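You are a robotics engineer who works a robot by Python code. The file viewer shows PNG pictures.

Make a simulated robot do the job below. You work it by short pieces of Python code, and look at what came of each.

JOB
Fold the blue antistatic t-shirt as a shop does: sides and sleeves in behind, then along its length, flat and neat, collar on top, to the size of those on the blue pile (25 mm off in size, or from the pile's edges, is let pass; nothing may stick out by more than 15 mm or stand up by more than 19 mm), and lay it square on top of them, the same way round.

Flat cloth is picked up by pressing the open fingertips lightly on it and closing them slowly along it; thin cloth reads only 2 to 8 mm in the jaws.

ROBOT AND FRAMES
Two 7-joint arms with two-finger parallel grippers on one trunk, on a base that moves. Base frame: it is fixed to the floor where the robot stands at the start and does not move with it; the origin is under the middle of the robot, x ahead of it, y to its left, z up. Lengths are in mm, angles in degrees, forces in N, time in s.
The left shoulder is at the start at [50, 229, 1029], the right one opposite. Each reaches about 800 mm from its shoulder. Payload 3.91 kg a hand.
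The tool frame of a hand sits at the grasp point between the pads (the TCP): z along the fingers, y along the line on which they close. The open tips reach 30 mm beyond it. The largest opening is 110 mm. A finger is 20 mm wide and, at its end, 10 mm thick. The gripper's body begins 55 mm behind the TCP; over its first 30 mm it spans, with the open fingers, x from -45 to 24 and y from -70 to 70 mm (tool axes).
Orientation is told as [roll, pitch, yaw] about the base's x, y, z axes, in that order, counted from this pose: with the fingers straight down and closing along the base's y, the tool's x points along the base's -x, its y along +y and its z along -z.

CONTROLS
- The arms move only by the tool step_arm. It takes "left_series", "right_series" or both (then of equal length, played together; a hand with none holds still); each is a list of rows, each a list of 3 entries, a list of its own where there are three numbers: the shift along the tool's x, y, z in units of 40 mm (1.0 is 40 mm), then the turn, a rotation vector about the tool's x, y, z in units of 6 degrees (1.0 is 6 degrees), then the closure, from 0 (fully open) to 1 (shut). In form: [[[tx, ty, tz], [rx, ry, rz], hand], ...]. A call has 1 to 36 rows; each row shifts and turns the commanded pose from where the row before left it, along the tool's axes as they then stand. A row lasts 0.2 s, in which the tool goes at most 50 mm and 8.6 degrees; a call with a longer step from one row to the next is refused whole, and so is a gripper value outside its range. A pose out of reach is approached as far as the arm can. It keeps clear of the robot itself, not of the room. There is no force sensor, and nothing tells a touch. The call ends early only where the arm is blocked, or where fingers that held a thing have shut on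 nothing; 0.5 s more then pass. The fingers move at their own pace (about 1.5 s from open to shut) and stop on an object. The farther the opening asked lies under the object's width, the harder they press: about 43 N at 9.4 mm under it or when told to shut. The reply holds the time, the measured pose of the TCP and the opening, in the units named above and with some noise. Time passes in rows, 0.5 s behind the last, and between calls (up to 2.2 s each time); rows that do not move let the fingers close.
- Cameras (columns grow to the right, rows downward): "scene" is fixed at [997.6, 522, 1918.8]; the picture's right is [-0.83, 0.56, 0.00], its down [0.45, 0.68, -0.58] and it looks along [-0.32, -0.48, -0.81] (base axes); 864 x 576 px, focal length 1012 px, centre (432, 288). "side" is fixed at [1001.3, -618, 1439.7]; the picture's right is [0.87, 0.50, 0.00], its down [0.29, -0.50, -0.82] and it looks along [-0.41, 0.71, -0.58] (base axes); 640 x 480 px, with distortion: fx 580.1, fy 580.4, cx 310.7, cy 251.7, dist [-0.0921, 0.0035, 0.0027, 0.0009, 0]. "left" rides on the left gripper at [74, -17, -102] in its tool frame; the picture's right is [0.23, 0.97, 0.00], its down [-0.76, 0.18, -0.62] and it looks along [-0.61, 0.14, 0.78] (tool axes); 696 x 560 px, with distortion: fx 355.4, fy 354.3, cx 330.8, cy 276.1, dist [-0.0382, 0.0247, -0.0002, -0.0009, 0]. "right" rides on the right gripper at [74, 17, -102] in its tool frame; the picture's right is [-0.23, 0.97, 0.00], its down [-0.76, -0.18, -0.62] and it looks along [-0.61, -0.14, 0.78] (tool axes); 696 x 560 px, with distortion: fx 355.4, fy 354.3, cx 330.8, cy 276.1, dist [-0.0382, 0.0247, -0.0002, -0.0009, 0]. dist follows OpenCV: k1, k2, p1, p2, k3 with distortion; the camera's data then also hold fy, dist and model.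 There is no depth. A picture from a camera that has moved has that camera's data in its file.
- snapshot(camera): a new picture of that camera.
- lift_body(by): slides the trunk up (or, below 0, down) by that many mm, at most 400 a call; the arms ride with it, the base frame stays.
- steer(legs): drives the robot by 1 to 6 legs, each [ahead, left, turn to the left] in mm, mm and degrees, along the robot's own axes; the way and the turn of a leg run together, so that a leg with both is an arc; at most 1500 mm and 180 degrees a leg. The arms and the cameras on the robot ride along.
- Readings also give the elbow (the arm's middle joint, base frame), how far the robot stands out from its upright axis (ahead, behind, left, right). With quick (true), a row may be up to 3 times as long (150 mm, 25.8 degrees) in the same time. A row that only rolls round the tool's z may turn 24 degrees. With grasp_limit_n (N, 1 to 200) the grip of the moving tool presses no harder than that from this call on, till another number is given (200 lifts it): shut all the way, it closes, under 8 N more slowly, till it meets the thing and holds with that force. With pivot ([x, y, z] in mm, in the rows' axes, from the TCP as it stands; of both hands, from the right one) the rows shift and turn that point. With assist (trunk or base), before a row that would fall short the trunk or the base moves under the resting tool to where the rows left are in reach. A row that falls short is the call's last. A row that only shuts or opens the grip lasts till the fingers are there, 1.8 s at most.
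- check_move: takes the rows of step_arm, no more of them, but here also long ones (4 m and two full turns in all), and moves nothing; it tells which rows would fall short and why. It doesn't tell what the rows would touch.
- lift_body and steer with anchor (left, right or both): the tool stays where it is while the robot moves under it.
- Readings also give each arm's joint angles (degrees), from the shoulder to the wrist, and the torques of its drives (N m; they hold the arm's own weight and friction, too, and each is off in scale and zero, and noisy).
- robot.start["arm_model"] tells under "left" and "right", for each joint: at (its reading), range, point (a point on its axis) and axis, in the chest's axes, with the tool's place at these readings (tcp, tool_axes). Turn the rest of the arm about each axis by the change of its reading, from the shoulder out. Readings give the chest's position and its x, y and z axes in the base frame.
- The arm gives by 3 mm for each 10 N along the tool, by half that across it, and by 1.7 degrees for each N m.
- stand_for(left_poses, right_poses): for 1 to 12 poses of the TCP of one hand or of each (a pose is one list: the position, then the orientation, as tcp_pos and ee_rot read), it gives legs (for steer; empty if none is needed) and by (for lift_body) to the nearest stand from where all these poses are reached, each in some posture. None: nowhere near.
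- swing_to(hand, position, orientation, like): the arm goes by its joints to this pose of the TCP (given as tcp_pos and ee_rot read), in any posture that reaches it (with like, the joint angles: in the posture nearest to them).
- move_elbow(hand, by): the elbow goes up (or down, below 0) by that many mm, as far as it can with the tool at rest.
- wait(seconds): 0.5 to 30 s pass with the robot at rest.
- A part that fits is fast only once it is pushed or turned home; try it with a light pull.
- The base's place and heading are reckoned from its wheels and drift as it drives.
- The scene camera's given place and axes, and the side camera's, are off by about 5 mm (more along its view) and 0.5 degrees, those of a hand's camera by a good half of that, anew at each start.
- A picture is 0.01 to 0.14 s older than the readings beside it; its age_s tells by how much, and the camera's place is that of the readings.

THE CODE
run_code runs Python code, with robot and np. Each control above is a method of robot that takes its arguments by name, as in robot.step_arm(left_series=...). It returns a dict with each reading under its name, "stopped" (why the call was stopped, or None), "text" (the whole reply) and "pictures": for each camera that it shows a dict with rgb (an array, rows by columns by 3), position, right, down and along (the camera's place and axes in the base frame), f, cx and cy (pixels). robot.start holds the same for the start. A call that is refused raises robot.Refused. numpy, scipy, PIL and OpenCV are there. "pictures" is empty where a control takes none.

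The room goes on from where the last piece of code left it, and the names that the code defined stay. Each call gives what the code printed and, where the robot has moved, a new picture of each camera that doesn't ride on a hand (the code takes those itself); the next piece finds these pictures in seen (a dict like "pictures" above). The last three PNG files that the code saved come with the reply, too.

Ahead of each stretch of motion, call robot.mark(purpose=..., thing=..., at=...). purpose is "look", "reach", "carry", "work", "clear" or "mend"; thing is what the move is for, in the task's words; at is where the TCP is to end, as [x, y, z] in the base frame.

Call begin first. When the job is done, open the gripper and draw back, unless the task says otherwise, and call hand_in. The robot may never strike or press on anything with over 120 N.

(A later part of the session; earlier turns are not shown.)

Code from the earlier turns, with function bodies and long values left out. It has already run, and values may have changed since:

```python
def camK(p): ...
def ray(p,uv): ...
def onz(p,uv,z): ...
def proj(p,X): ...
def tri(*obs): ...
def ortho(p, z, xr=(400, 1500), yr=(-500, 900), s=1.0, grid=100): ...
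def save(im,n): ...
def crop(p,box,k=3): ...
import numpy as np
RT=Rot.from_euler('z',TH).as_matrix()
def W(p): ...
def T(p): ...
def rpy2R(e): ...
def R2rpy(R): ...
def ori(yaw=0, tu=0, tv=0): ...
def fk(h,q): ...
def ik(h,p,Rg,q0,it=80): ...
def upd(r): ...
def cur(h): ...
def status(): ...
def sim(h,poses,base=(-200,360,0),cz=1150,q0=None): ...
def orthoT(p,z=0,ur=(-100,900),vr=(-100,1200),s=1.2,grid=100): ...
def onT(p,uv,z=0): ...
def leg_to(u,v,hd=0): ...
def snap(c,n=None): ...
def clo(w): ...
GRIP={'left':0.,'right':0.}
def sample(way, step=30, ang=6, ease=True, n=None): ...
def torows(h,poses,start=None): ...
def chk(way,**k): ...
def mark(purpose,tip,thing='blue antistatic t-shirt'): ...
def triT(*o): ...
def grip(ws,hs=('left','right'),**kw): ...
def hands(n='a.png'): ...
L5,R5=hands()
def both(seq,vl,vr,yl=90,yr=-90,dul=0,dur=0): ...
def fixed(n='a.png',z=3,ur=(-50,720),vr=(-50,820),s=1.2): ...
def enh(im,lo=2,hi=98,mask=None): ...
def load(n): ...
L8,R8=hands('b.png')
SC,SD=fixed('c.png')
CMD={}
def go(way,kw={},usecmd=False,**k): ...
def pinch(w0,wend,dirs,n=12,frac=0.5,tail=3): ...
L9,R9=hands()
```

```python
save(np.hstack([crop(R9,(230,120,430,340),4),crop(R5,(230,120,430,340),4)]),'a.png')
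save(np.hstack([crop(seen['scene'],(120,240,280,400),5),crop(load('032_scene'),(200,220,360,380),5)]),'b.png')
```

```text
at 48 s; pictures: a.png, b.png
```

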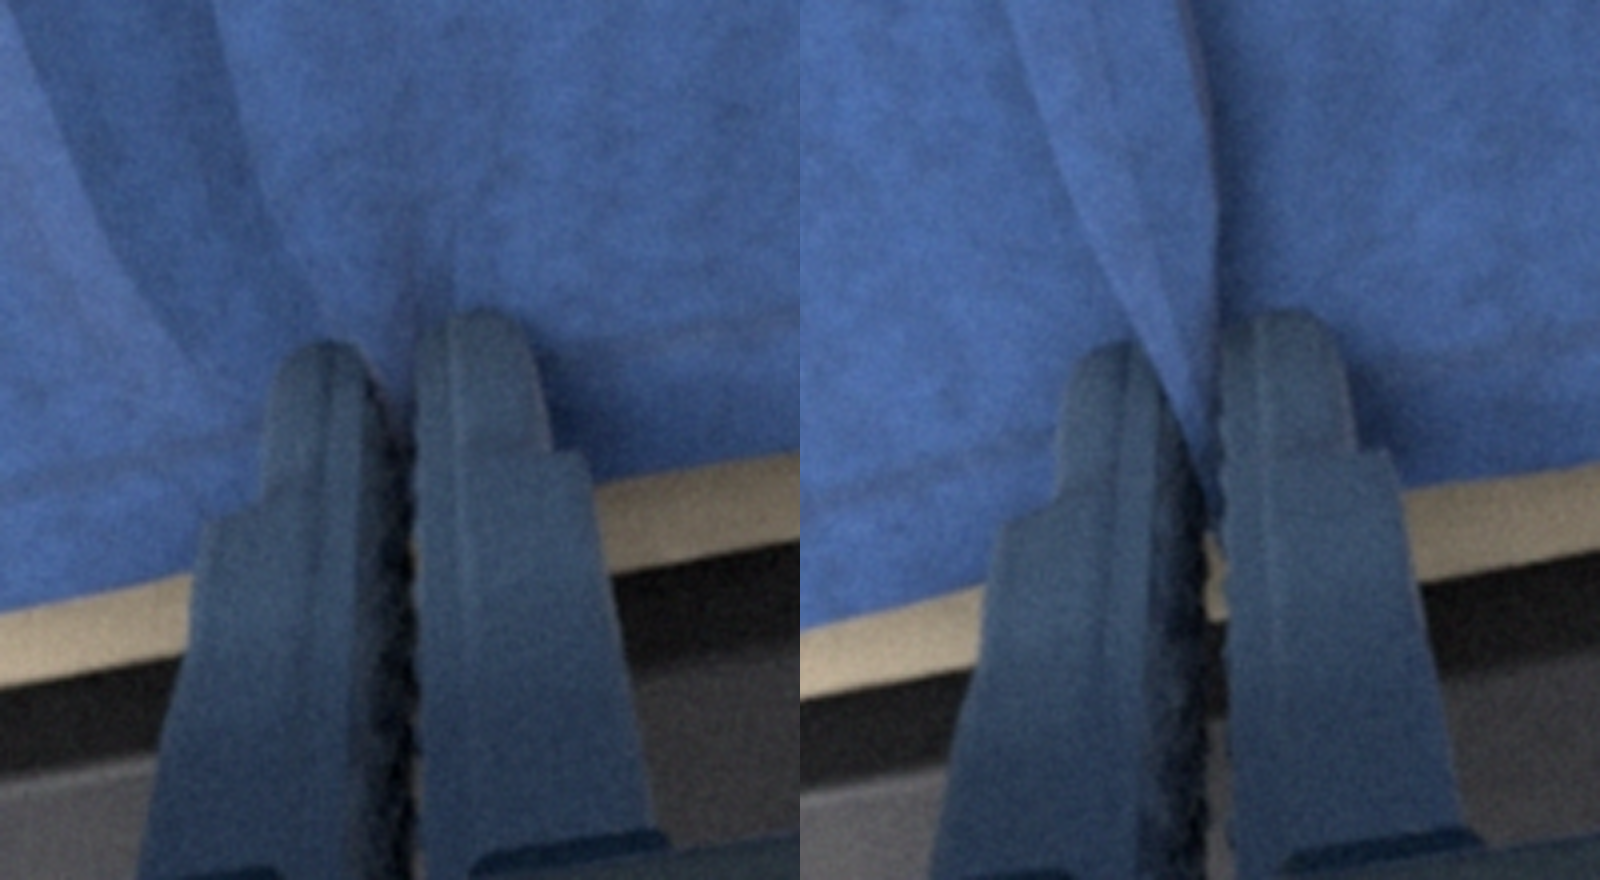

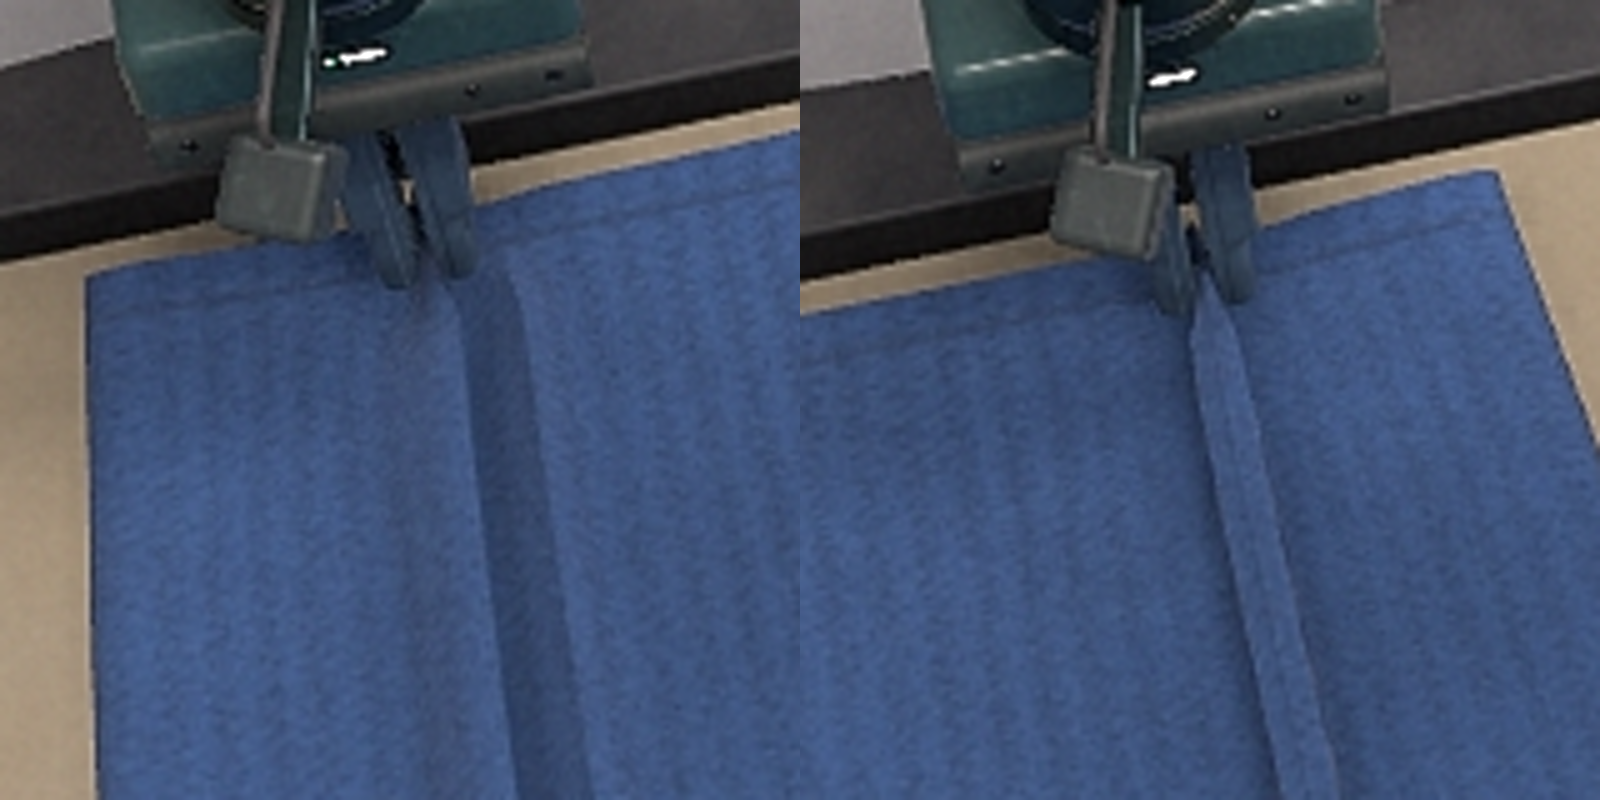

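```python
mark('work',(55,659,258))
r=go(both([(322,30,0,0),(305,85,-3,0)],660,27),step=14,usecmd=True)
L10,R10=hands()
sdn=snap('side'); scn=snap('scene')
save(np.hstack([crop(sdn,(160,320,400,480),4),crop(scn,(100,180,340,340),4)]),'b.png')
```

```text
left tip [305.2 659.9  82.7] z [-0.05  0.01 -1.  ] -x [0.   1.   0.01] w 4.0 q [94.3, 44.9, -106.4, 75.7, -82.4, 80.5, -60.5] tq [15.43, -0.48, 5.74, -2.47, -0.16, 0.13, 0.24] elb [ 51. 787. 364.]
right tip [305.8  27.5  88.5] z [-0.05 -0.   -1.  ] -x [ 0. -1.  0.] w 3.5 q [94.2, 46.0, -105.3, 73.6, -82.4, 81.9, -63.8] tq [10.07, 0.17, 8.64, -1.36, -0.19, 0.12, -0.03] elb [ 44. -85. 363.]
chest [-233.   354.2  351.8] base [382.9, 182.3, -19.3] t 49.8 stopped None
at 50 s; pictures: scene, side, a.png, b.png
```

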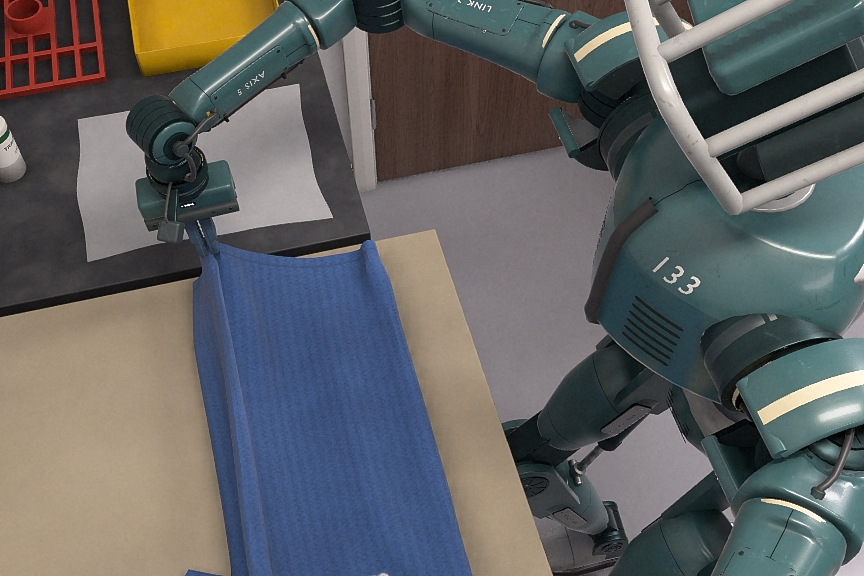

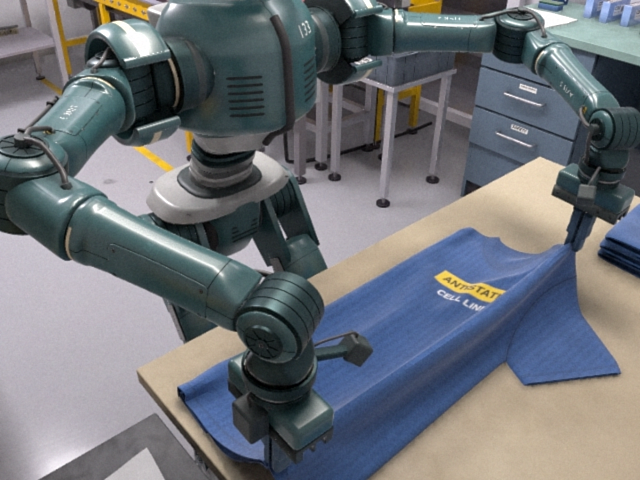

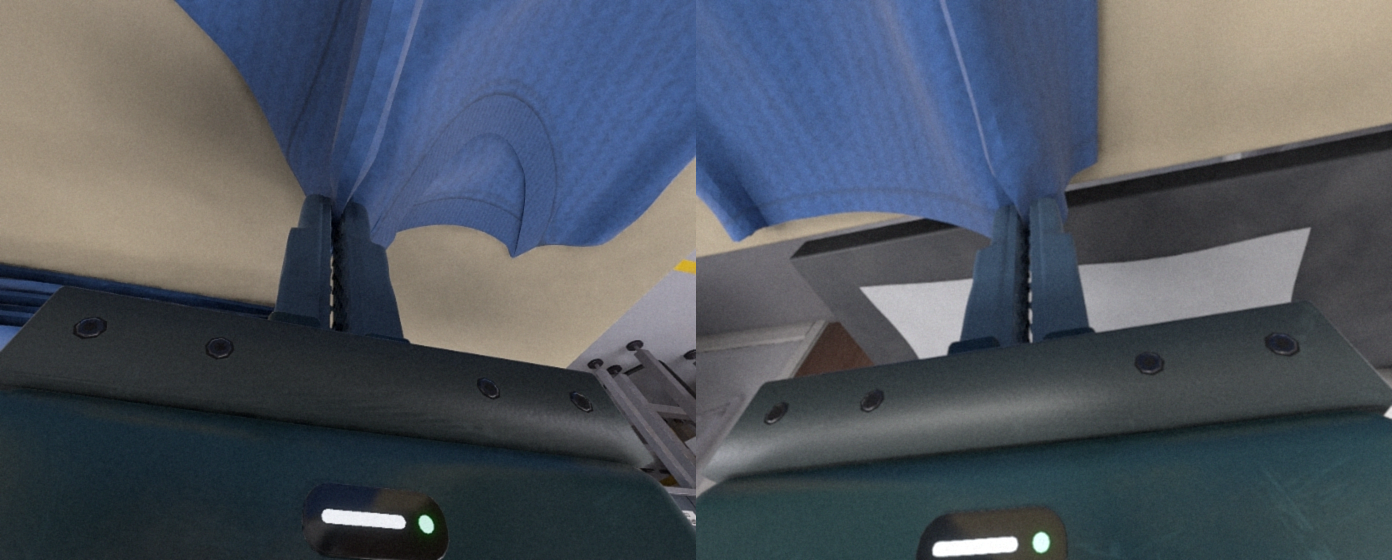

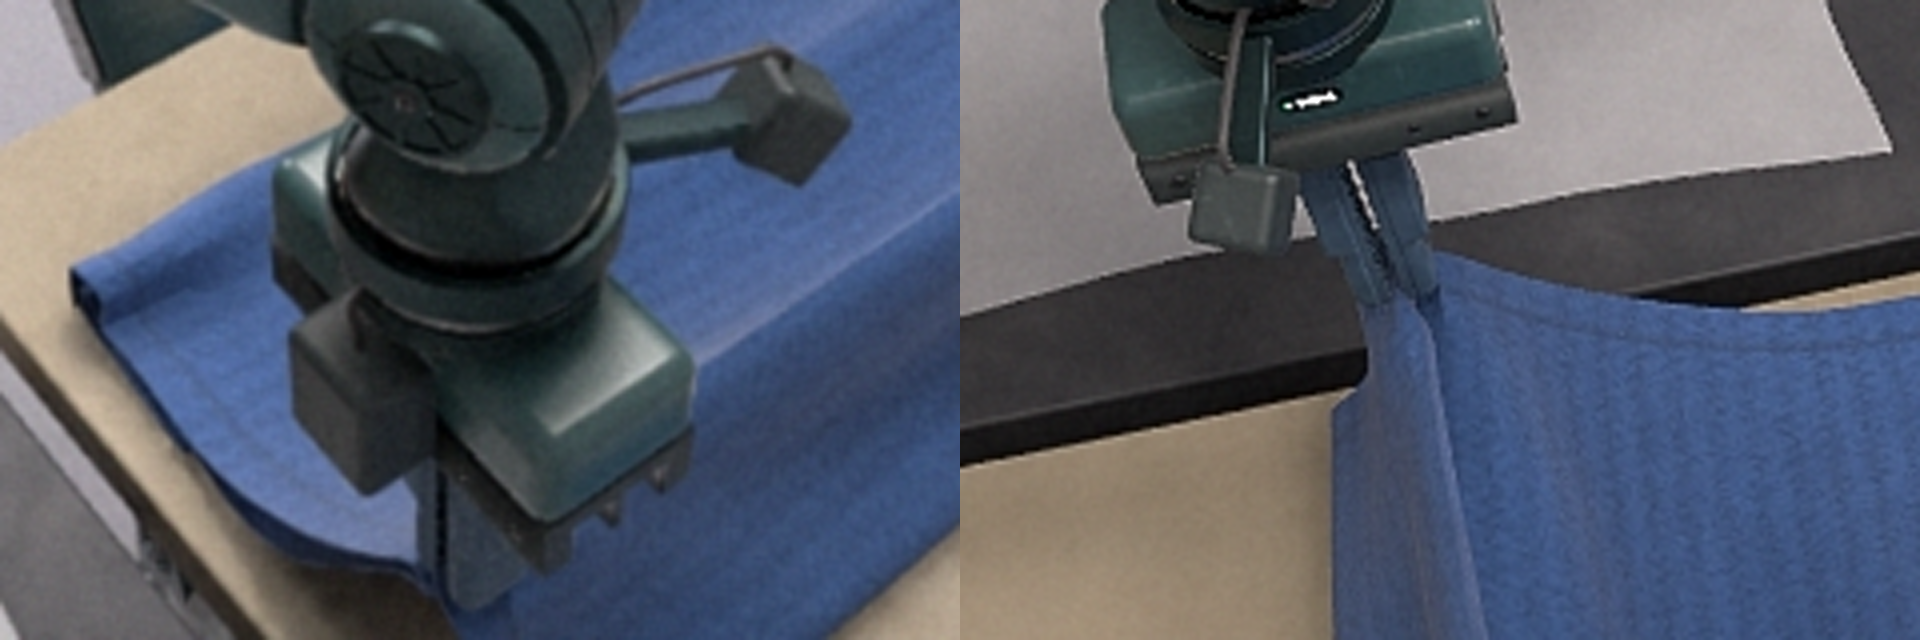

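```python
w=both([(255,140,-5,0),(190,200,-8,0),(125,238,-10,0),(80,254,-12,0)],660,26)
chk(w,step=16)
r=go(w,step=16)
L11,R11=hands()
sdn=snap('side'); scn=snap('scene')
save(crop(sdn,(280,100,620,440),3),'b.png')
```

```text
20 rows: every row is in reach
left tip [ 80.5 660.  252.5] z [-0.21  0.   -0.98] -x [0. 1. 0.] w 4.0 q [118.3, 71.7, -98.3, 120.2, -63.3, 109.1, -37.6] tq [8.59, -4.53, 4.86, -3.4, 0.11, 0.38, 0.26] elb [-77. 871. 402.]
right tip [ 80.4  25.7 258.1] z [-0.21 -0.   -0.98] -x [-0. -1.  0.] w 3.5 q [121.1, 73.8, -100.6, 118.2, -64.2, 111.1, -42.0] tq [5.12, -2.53, 8.33, -1.73, 0.21, 0.38, 0.02] elb [ -93. -168.  401.]
chest [-232.9  354.2  349.6] base [382.9, 182.3, -19.3] t 54.5 stopped None
at 56 s; pictures: scene, side, a.png, b.png
```

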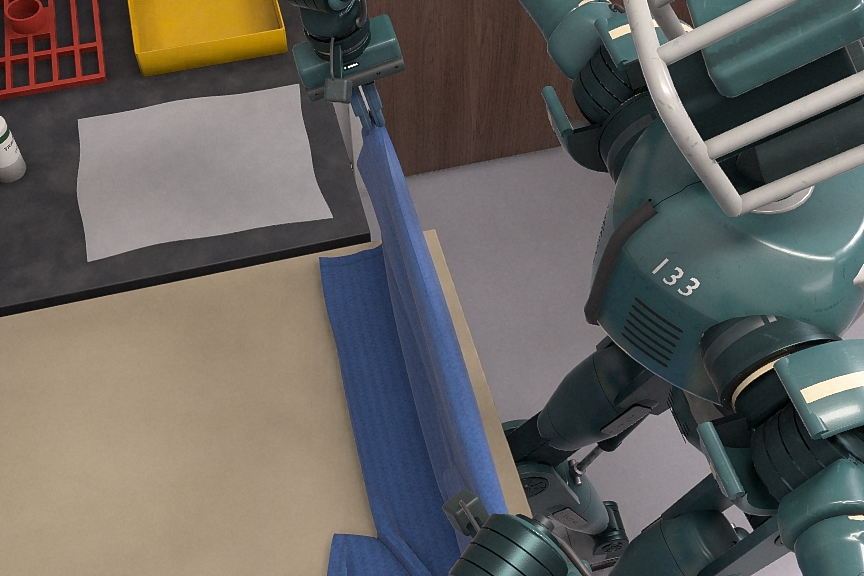

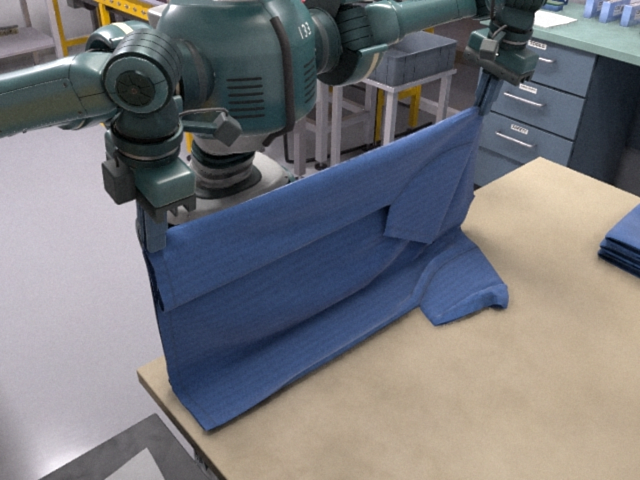

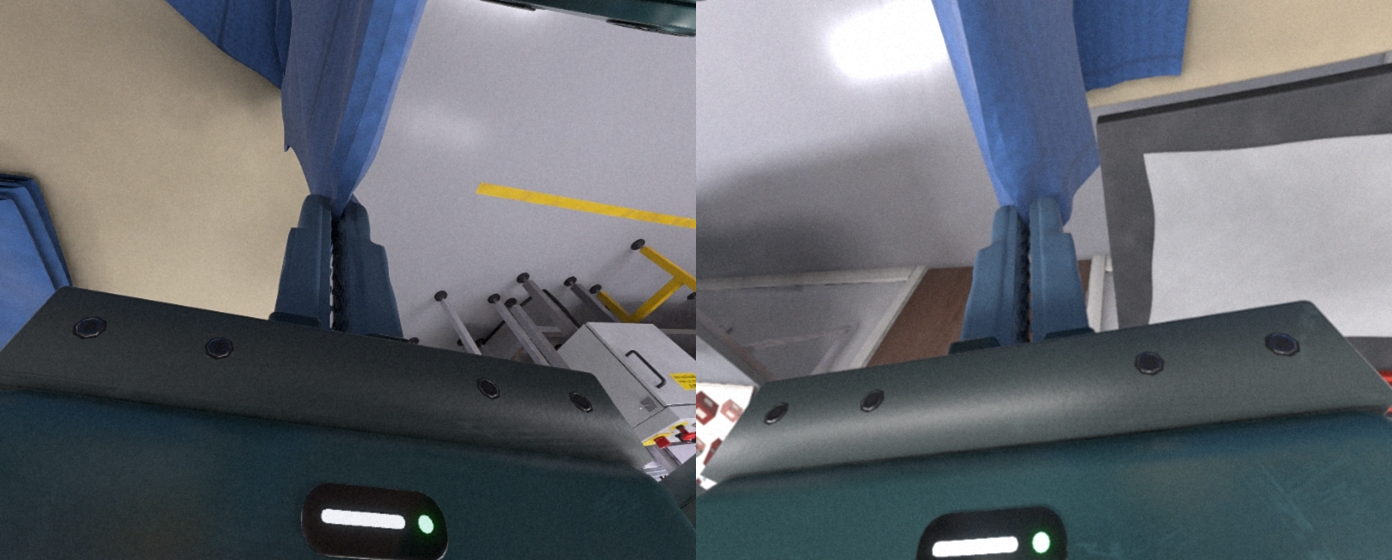

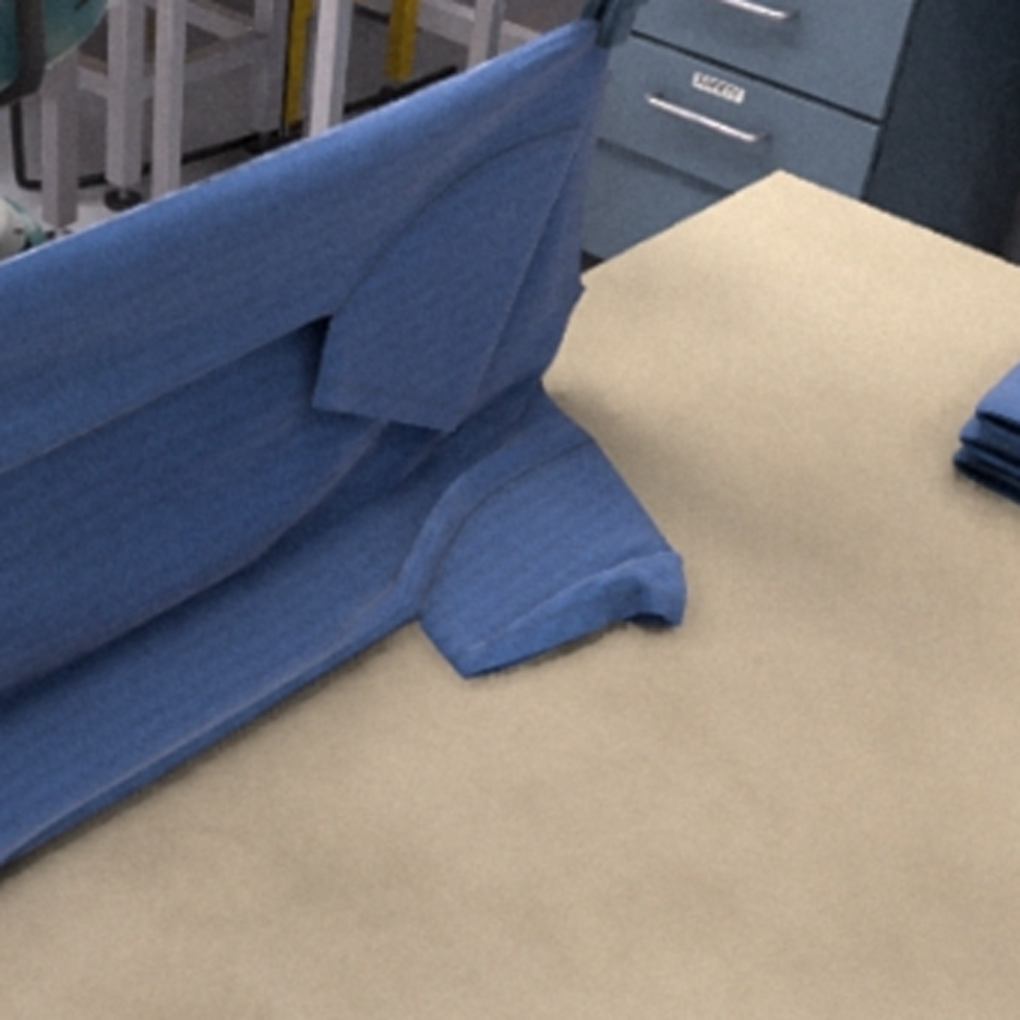

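```python
save(crop(sdn,(400,230,530,340),9),'a.png')
save(np.hstack([orthoT(scn,3,(-50,400),(-50,560),0.9,50),orthoT(sdn,3,(-50,400),(-50,820),0.9,50)]),'b.png')
save(crop(scn,(300,480,480,576),6),'c.png')
def onU(p,uv,u):
    C,v=ray(p,uv); C=T(C); v=v@RT; return (C+v*(u-C[0])/v[0]).round(1)
for u in (70,85,100): print(u,onU(sdn,(430,243),u),onU(sdn,(384,235),u),onU(sdn,(390,205),u),onU(sdn,(167,311),u))
```

```text
70 [ 70.  578.6   6.4] [ 70.  440.4  85.3] [ 70.  449.1 142. ] [ 70.   27.9 148.3]
85 [ 85.  557.2  23.8] [ 85.  422.8 100.6] [ 85.  431.3 155.7] [ 85.   21.7 161.8]
100 [100.  535.8  41.3] [100.  405.2 115.8] [100.  413.4 169.4] [100.   15.4 175.4]
at 56 s; pictures: a.png, b.png, c.png
```

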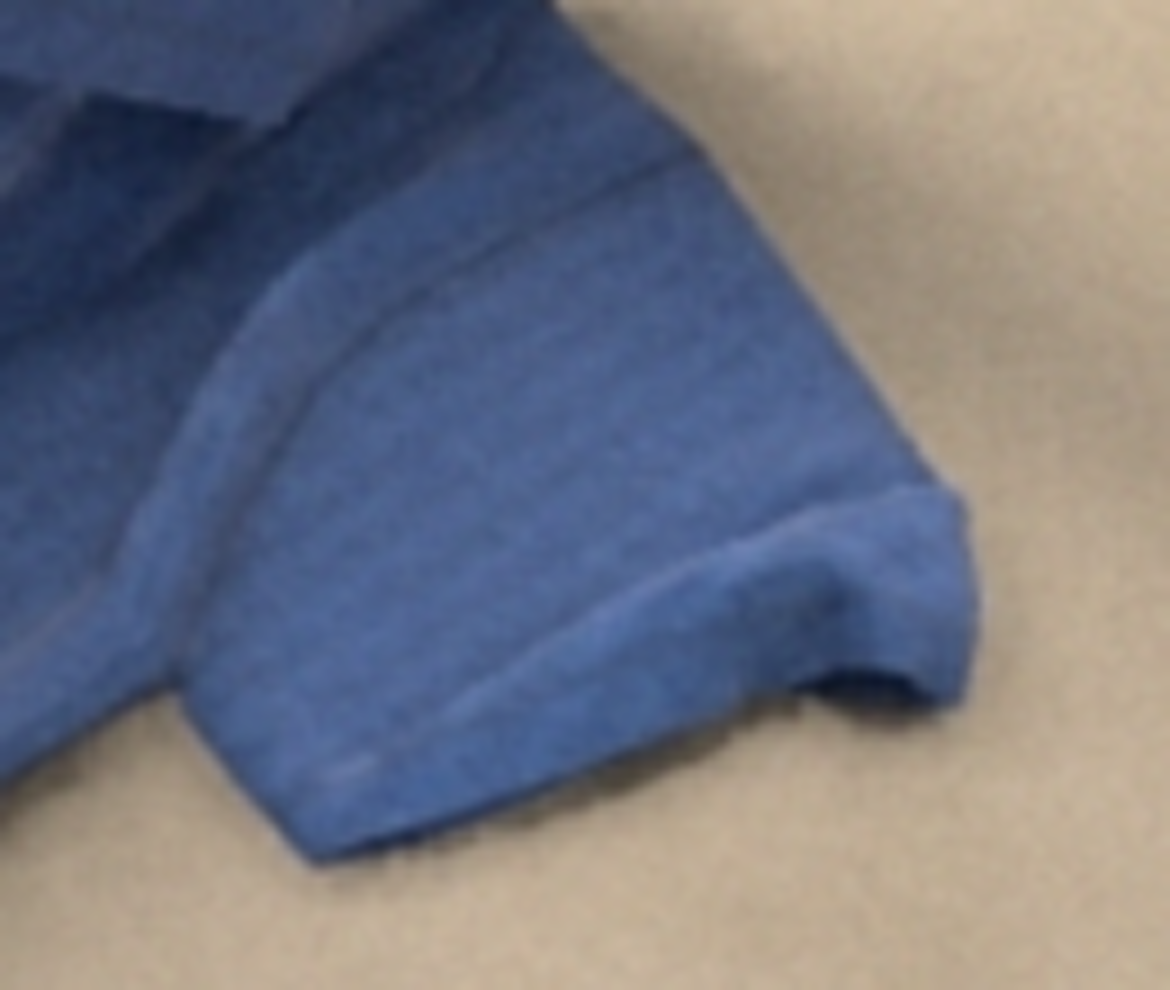

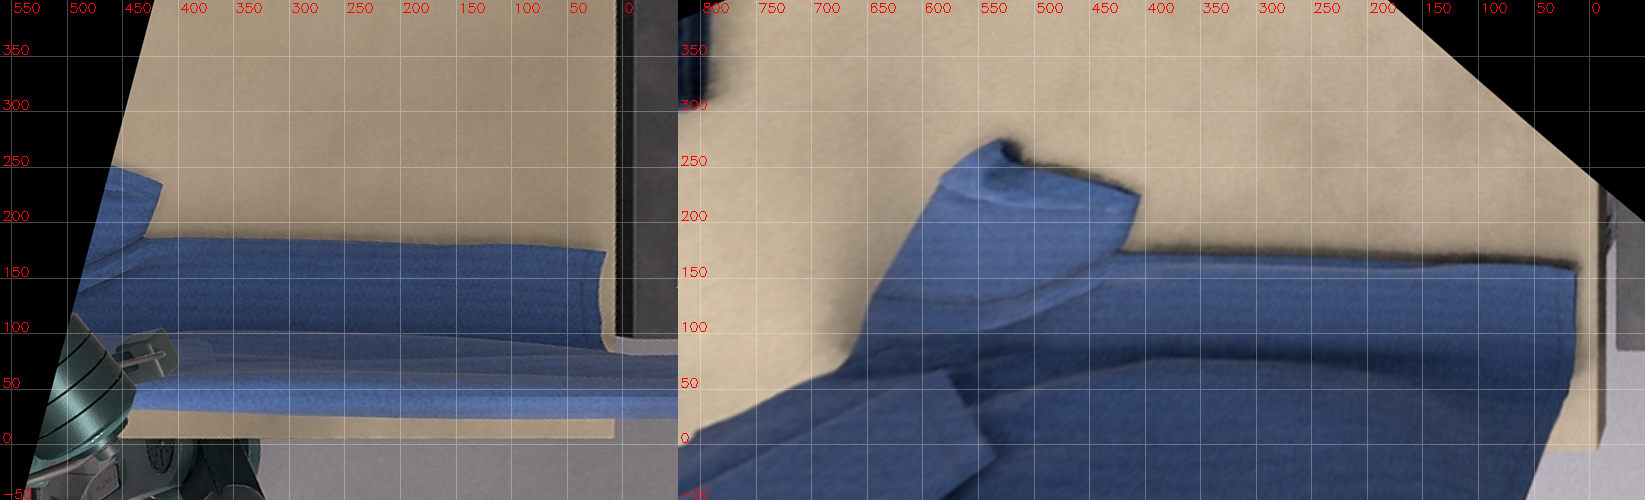

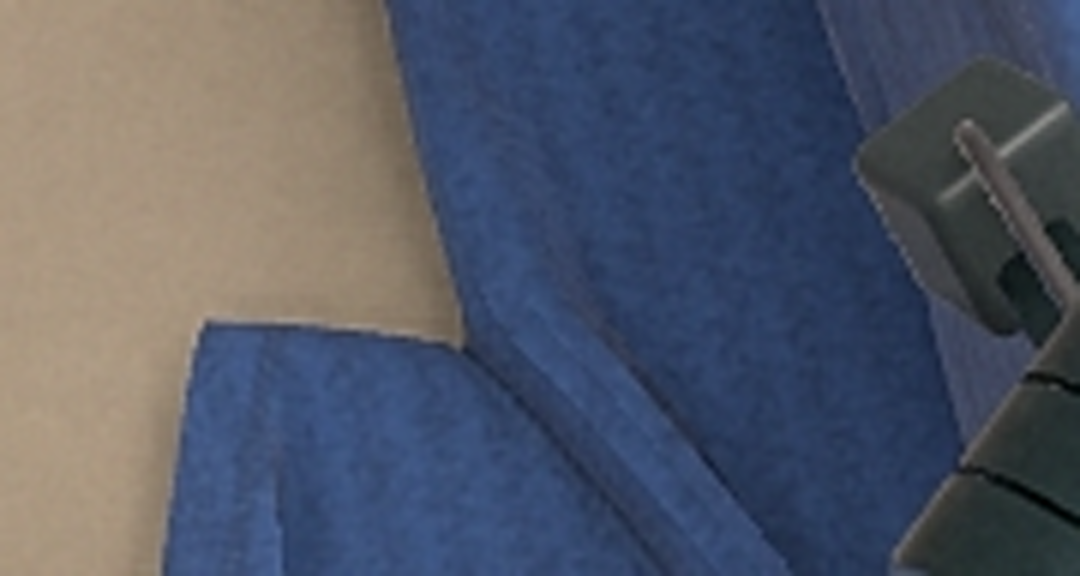

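```python
mark('mend',(70,660,335),'near sleeve of the blue antistatic t-shirt')
w=both([(70,335,0,0)],660,26)
chk(w,step=14)
r=go(w,step=14)
sdn=snap('side'); scn=snap('scene')
save(crop(sdn,(380,190,530,340),7),'a.png')
save(np.hstack([orthoT(scn,3,(-50,400),(-50,560),0.9,50),orthoT(sdn,3,(-50,400),(-50,820),0.9,50)]),'b.png')
```

```text
8 rows: every row is in reach
left tip [ 70.5 659.9 333.7] z [-0.01 -0.01 -1.  ] -x [-0.01  1.   -0.01] w 4.0 q [130.4, 72.8, -91.8, 121.2, -58.3, 114.1, -34.3] tq [7.67, -4.87, 4.44, -3.78, -0.23, 0.07, 0.29] elb [-96. 873. 421.]
right tip [ 69.7  25.8 338.3] z [-0.01 -0.   -1.  ] -x [ 0. -1. -0.] w 3.5 q [136.1, 74.6, -97.7, 119.1, -59.4, 115.5, -39.5] tq [4.23, -3.37, 7.12, -3.32, -0.12, 0.17, -0.08] elb [-113. -169.  421.]
chest [-232.9  354.2  349.9] base [382.9, 182.3, -19.3] t 57.8 stopped None
at 58 s; pictures: scene, side, a.png, b.png
```

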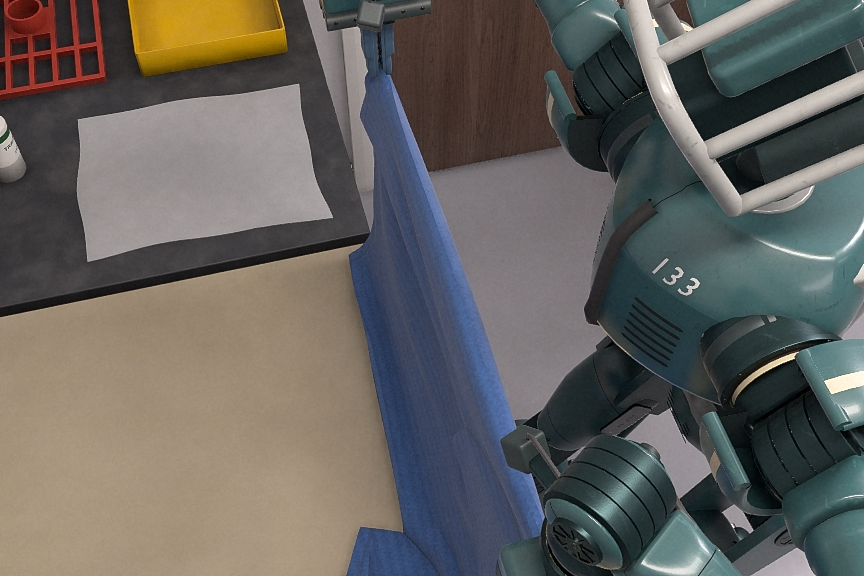

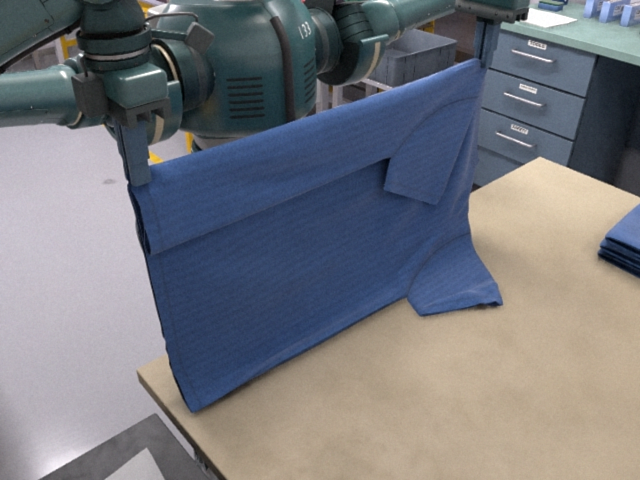

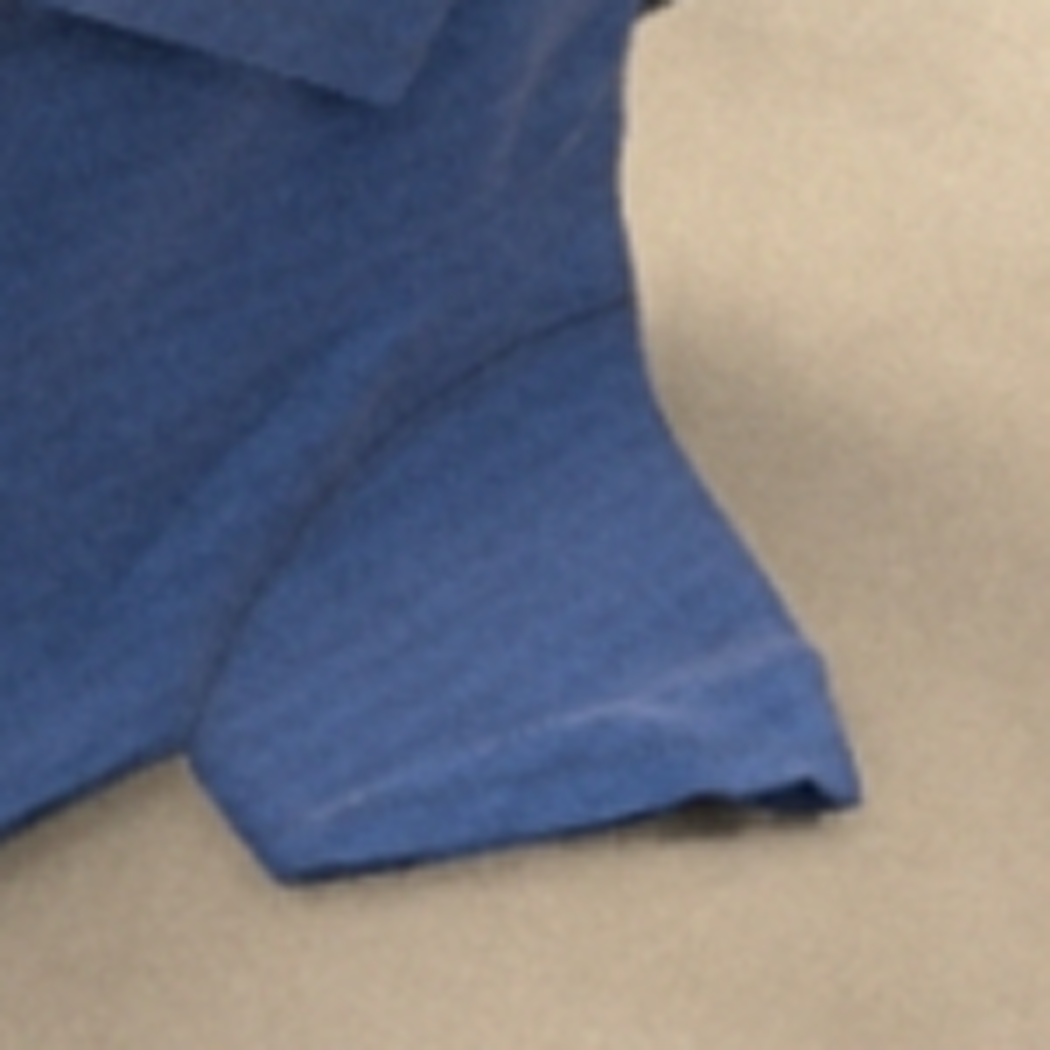

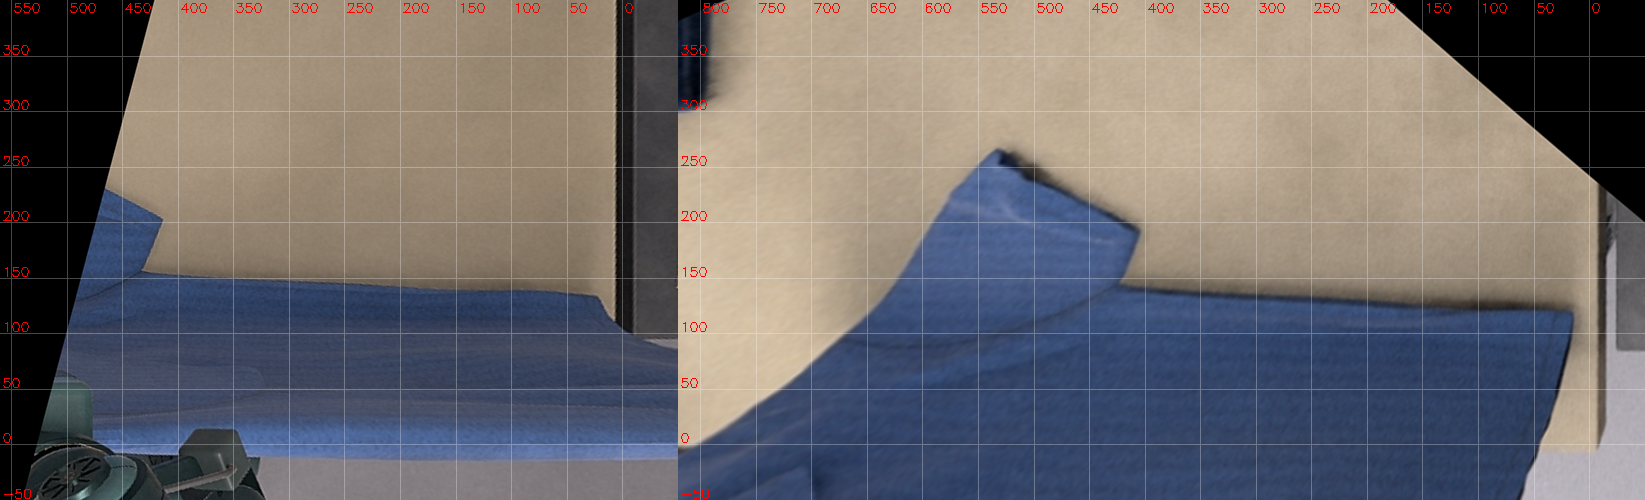

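```python
mark('work',(35,660,256))
w=both([(45,292,2,0),(32,256,0,0)],660,26)
chk(w,step=14)
r=go(w,step=14)
sdn=snap('side'); scn=snap('scene')
save(crop(sdn,(340,160,530,340),6),'a.png')
save(np.hstack([orthoT(scn,3,(-50,400),(-50,560),0.9,50),orthoT(sdn,3,(-50,400),(-50,820),0.9,50)]),'b.png')
```

```text
8 rows: every row is in reach
left tip [ 31.7 660.8 252.9] z [ 0.  0. -1.] -x [0.01 1.   0.  ] w 4.0 q [123.6, 84.2, -93.7, 137.6, -65.3, 107.2, -33.2] tq [6.1, -4.59, 3.99, -3.8, -0.2, 0.18, 0.23] elb [-137.  889.  377.]
right tip [ 32.2  26.  259.9] z [ 0.01  0.   -1.  ] -x [ 0. -1. -0.] w 3.5 q [130.1, 87.0, -99.2, 135.1, -65.8, 109.5, -38.0] tq [3.33, -3.47, 6.91, -2.9, -0.15, 0.23, 0.0] elb [-155. -184.  371.]
chest [-233.   354.2  349.9] base [382.9, 182.3, -19.3] t 60.6 stopped None
at 61 s; pictures: scene, side, a.png, b.png
```

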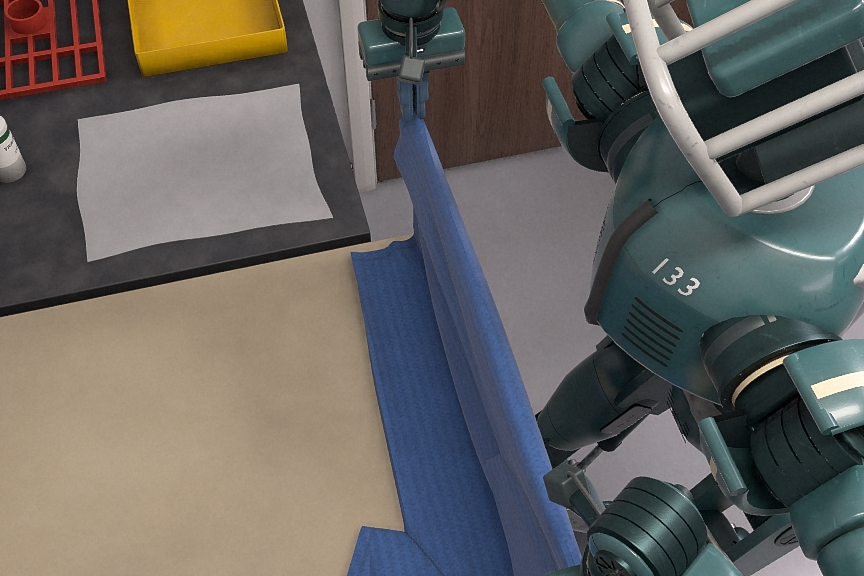

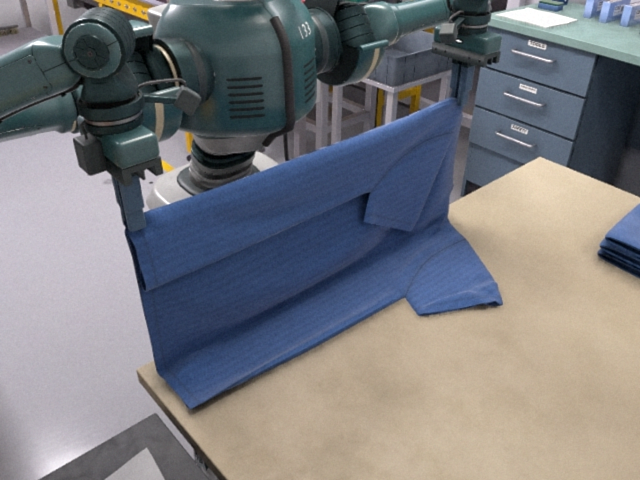

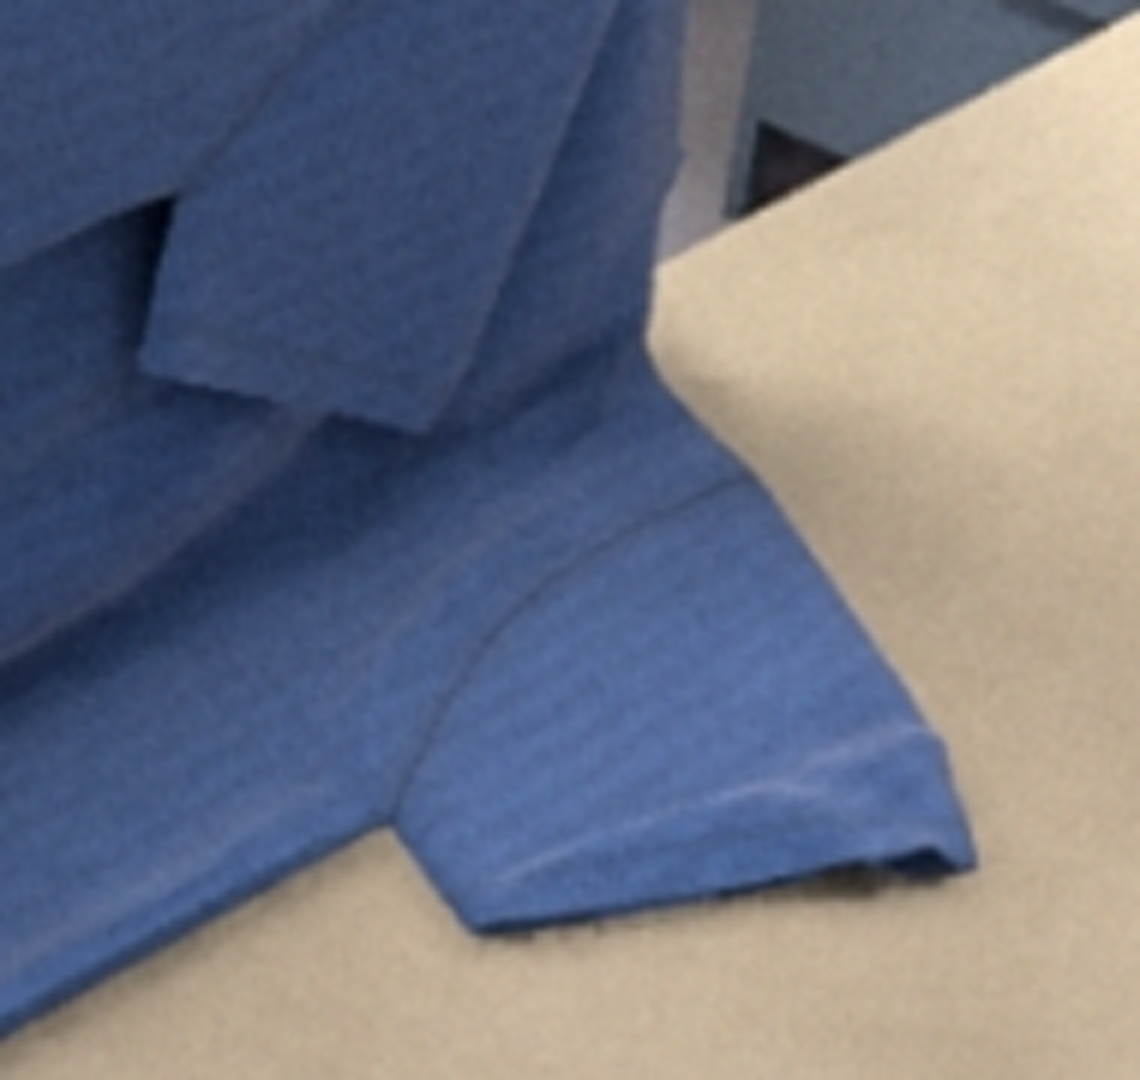

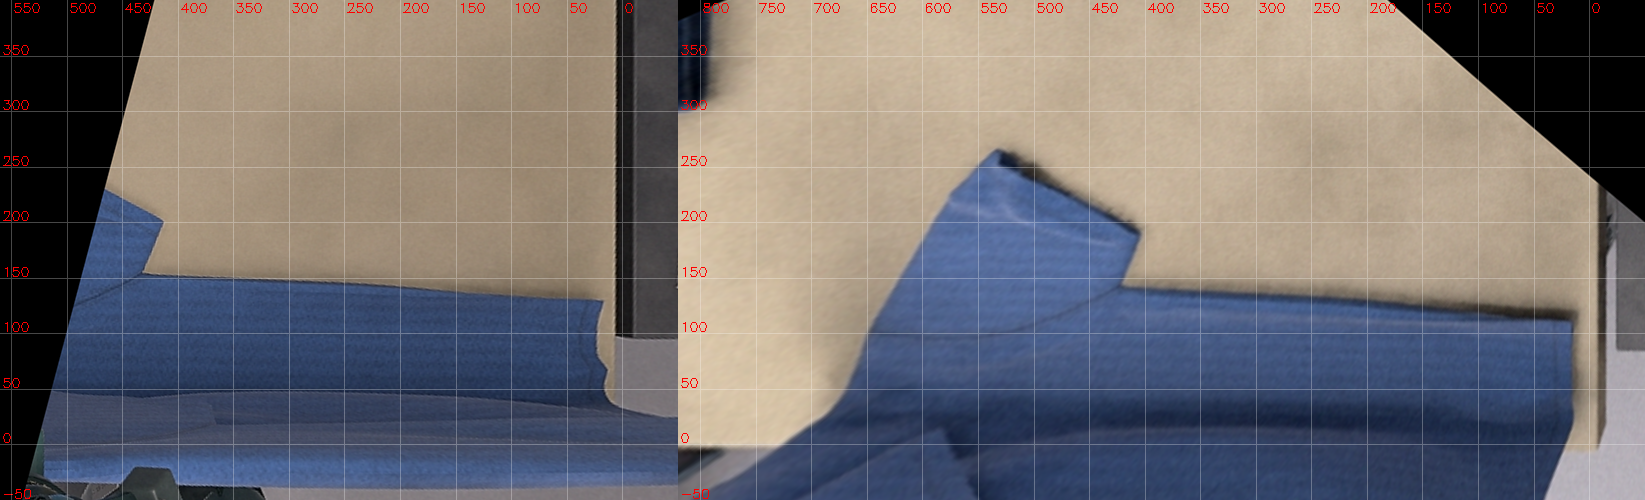

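```python
mark('work',(276,660,12))
w=both([(48,240,-2,0),(92,217,-6,0)],660,26,dur=-6)
r=go(w,step=10)
sdn=snap('side'); scn=snap('scene')
save(crop(sdn,(340,160,530,340),6),'a.png')
```

```text
left tip [ 92.6 659.7 215.7] z [-0.1  -0.   -0.99] -x [-0.  1. -0.] w 4.0 q [117.4, 74.6, -102.8, 124.8, -71.7, 100.8, -38.9] tq [8.65, -3.68, 5.21, -2.52, -0.13, 0.13, 0.27] elb [-90. 876. 393.]
right tip [ 86.1  26.1 221.4] z [-0.11 -0.01 -0.99] -x [-0.   -1.    0.01] w 3.5 q [125.2, 77.1, -110.0, 124.0, -71.4, 102.3, -42.8] tq [4.8, -2.42, 7.95, -2.26, -0.16, 0.13, -0.08] elb [-109. -173.  395.]
chest [-233.   354.3  350. ] base [382.9, 182.3, -19.3] t 63.6 stopped None
at 64 s; pictures: scene, side, a.png
```

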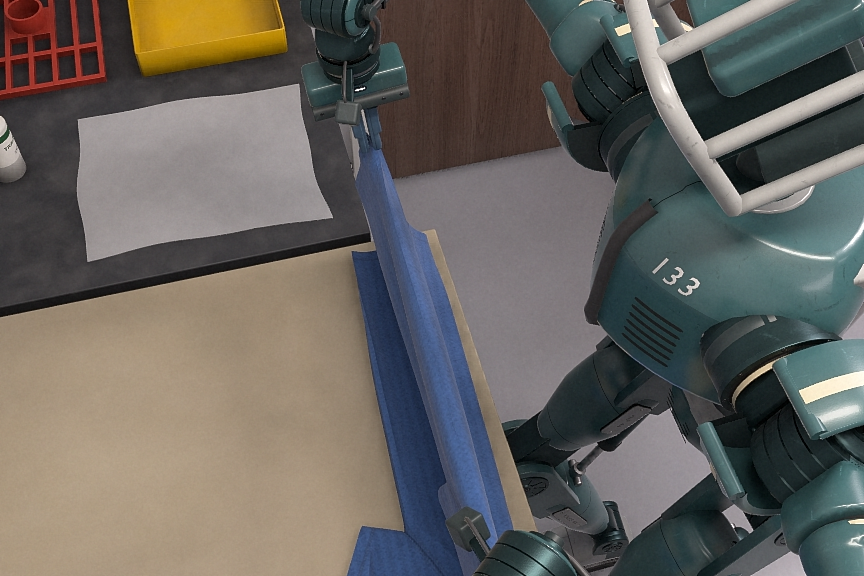

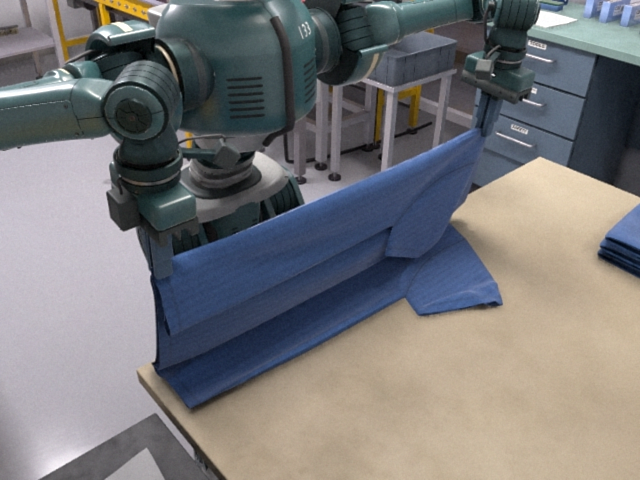

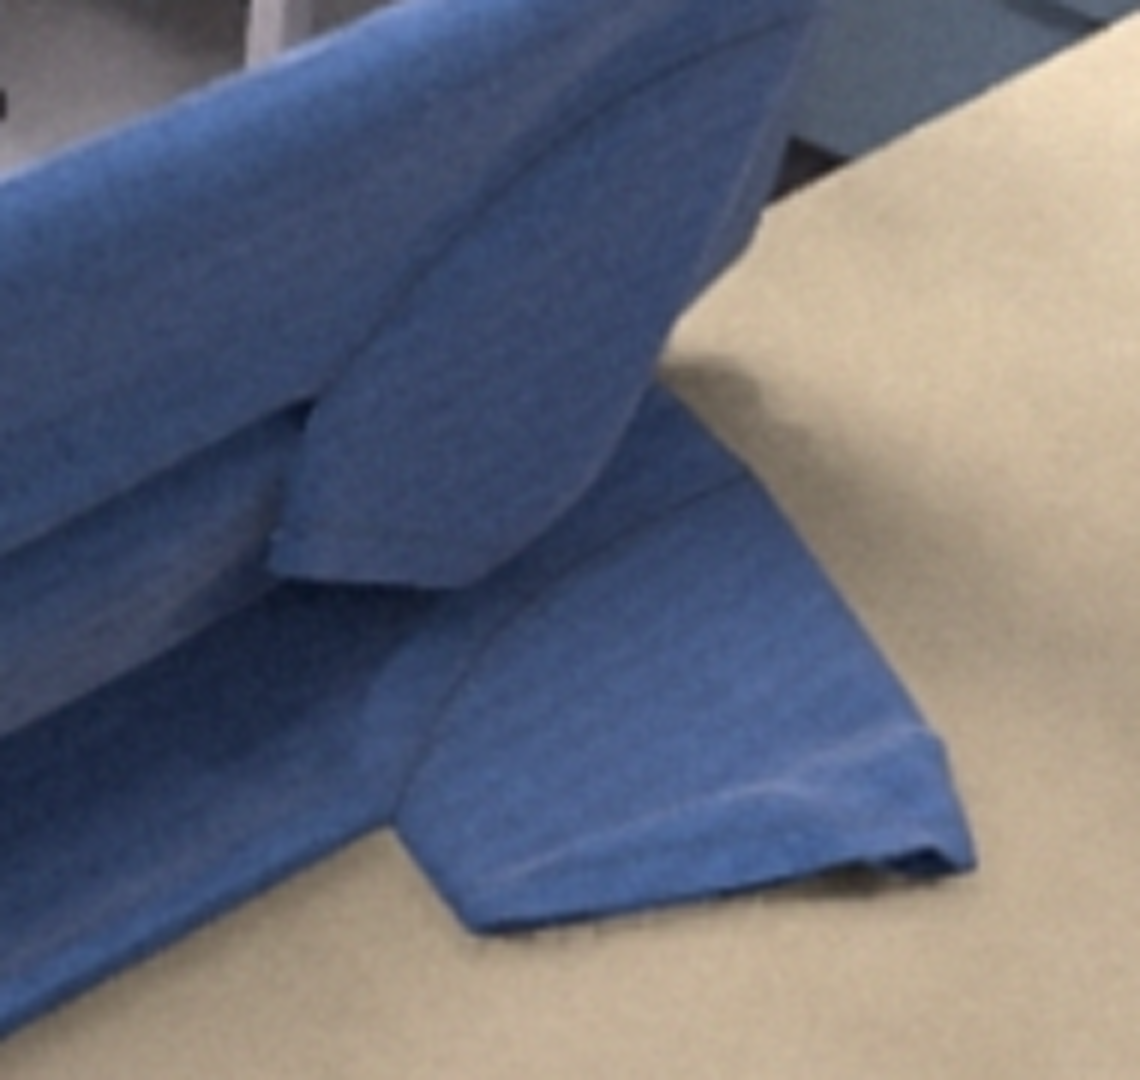

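```python
w=both([(122,165,-10,0),(160,113,-15,0),(203,88,-21,0),(248,40,-29,0),(274,15,-32,0)],660,26,dur=-11)
chk(w,step=13)
r=go(w,step=13)
L12,R12=hands('b.png')
SC,SD=fixed('a.png',z=8,ur=(-50,450),s=0.9)
```

```text
24 rows: every row is in reach
left tip [273.9 659.9  12.7] z [-0.53 -0.   -0.85] -x [-0.  1. -0.] w 3.9 q [80.9, 22.4, -111.2, 32.0, -68.5, 101.7, -81.8] tq [17.06, 0.56, 2.2, -3.21, -0.01, 0.62, 0.17] elb [107. 683. 297.]
right tip [262.1  28.5  18.8] z [-0.53 -0.   -0.85] -x [ 0.01 -1.   -0.  ] w 3.4 q [84.1, 26.6, -116.3, 38.9, -65.1, 99.6, -81.6] tq [12.12, 1.35, 4.55, -2.09, -0.04, 0.54, 0.01] elb [ 99.   2. 312.]
chest [-233.   354.2  349.9] base [382.8, 182.3, -19.3] t 69.8 stopped None
at 70 s; pictures: scene, side, b.png, a.png
```

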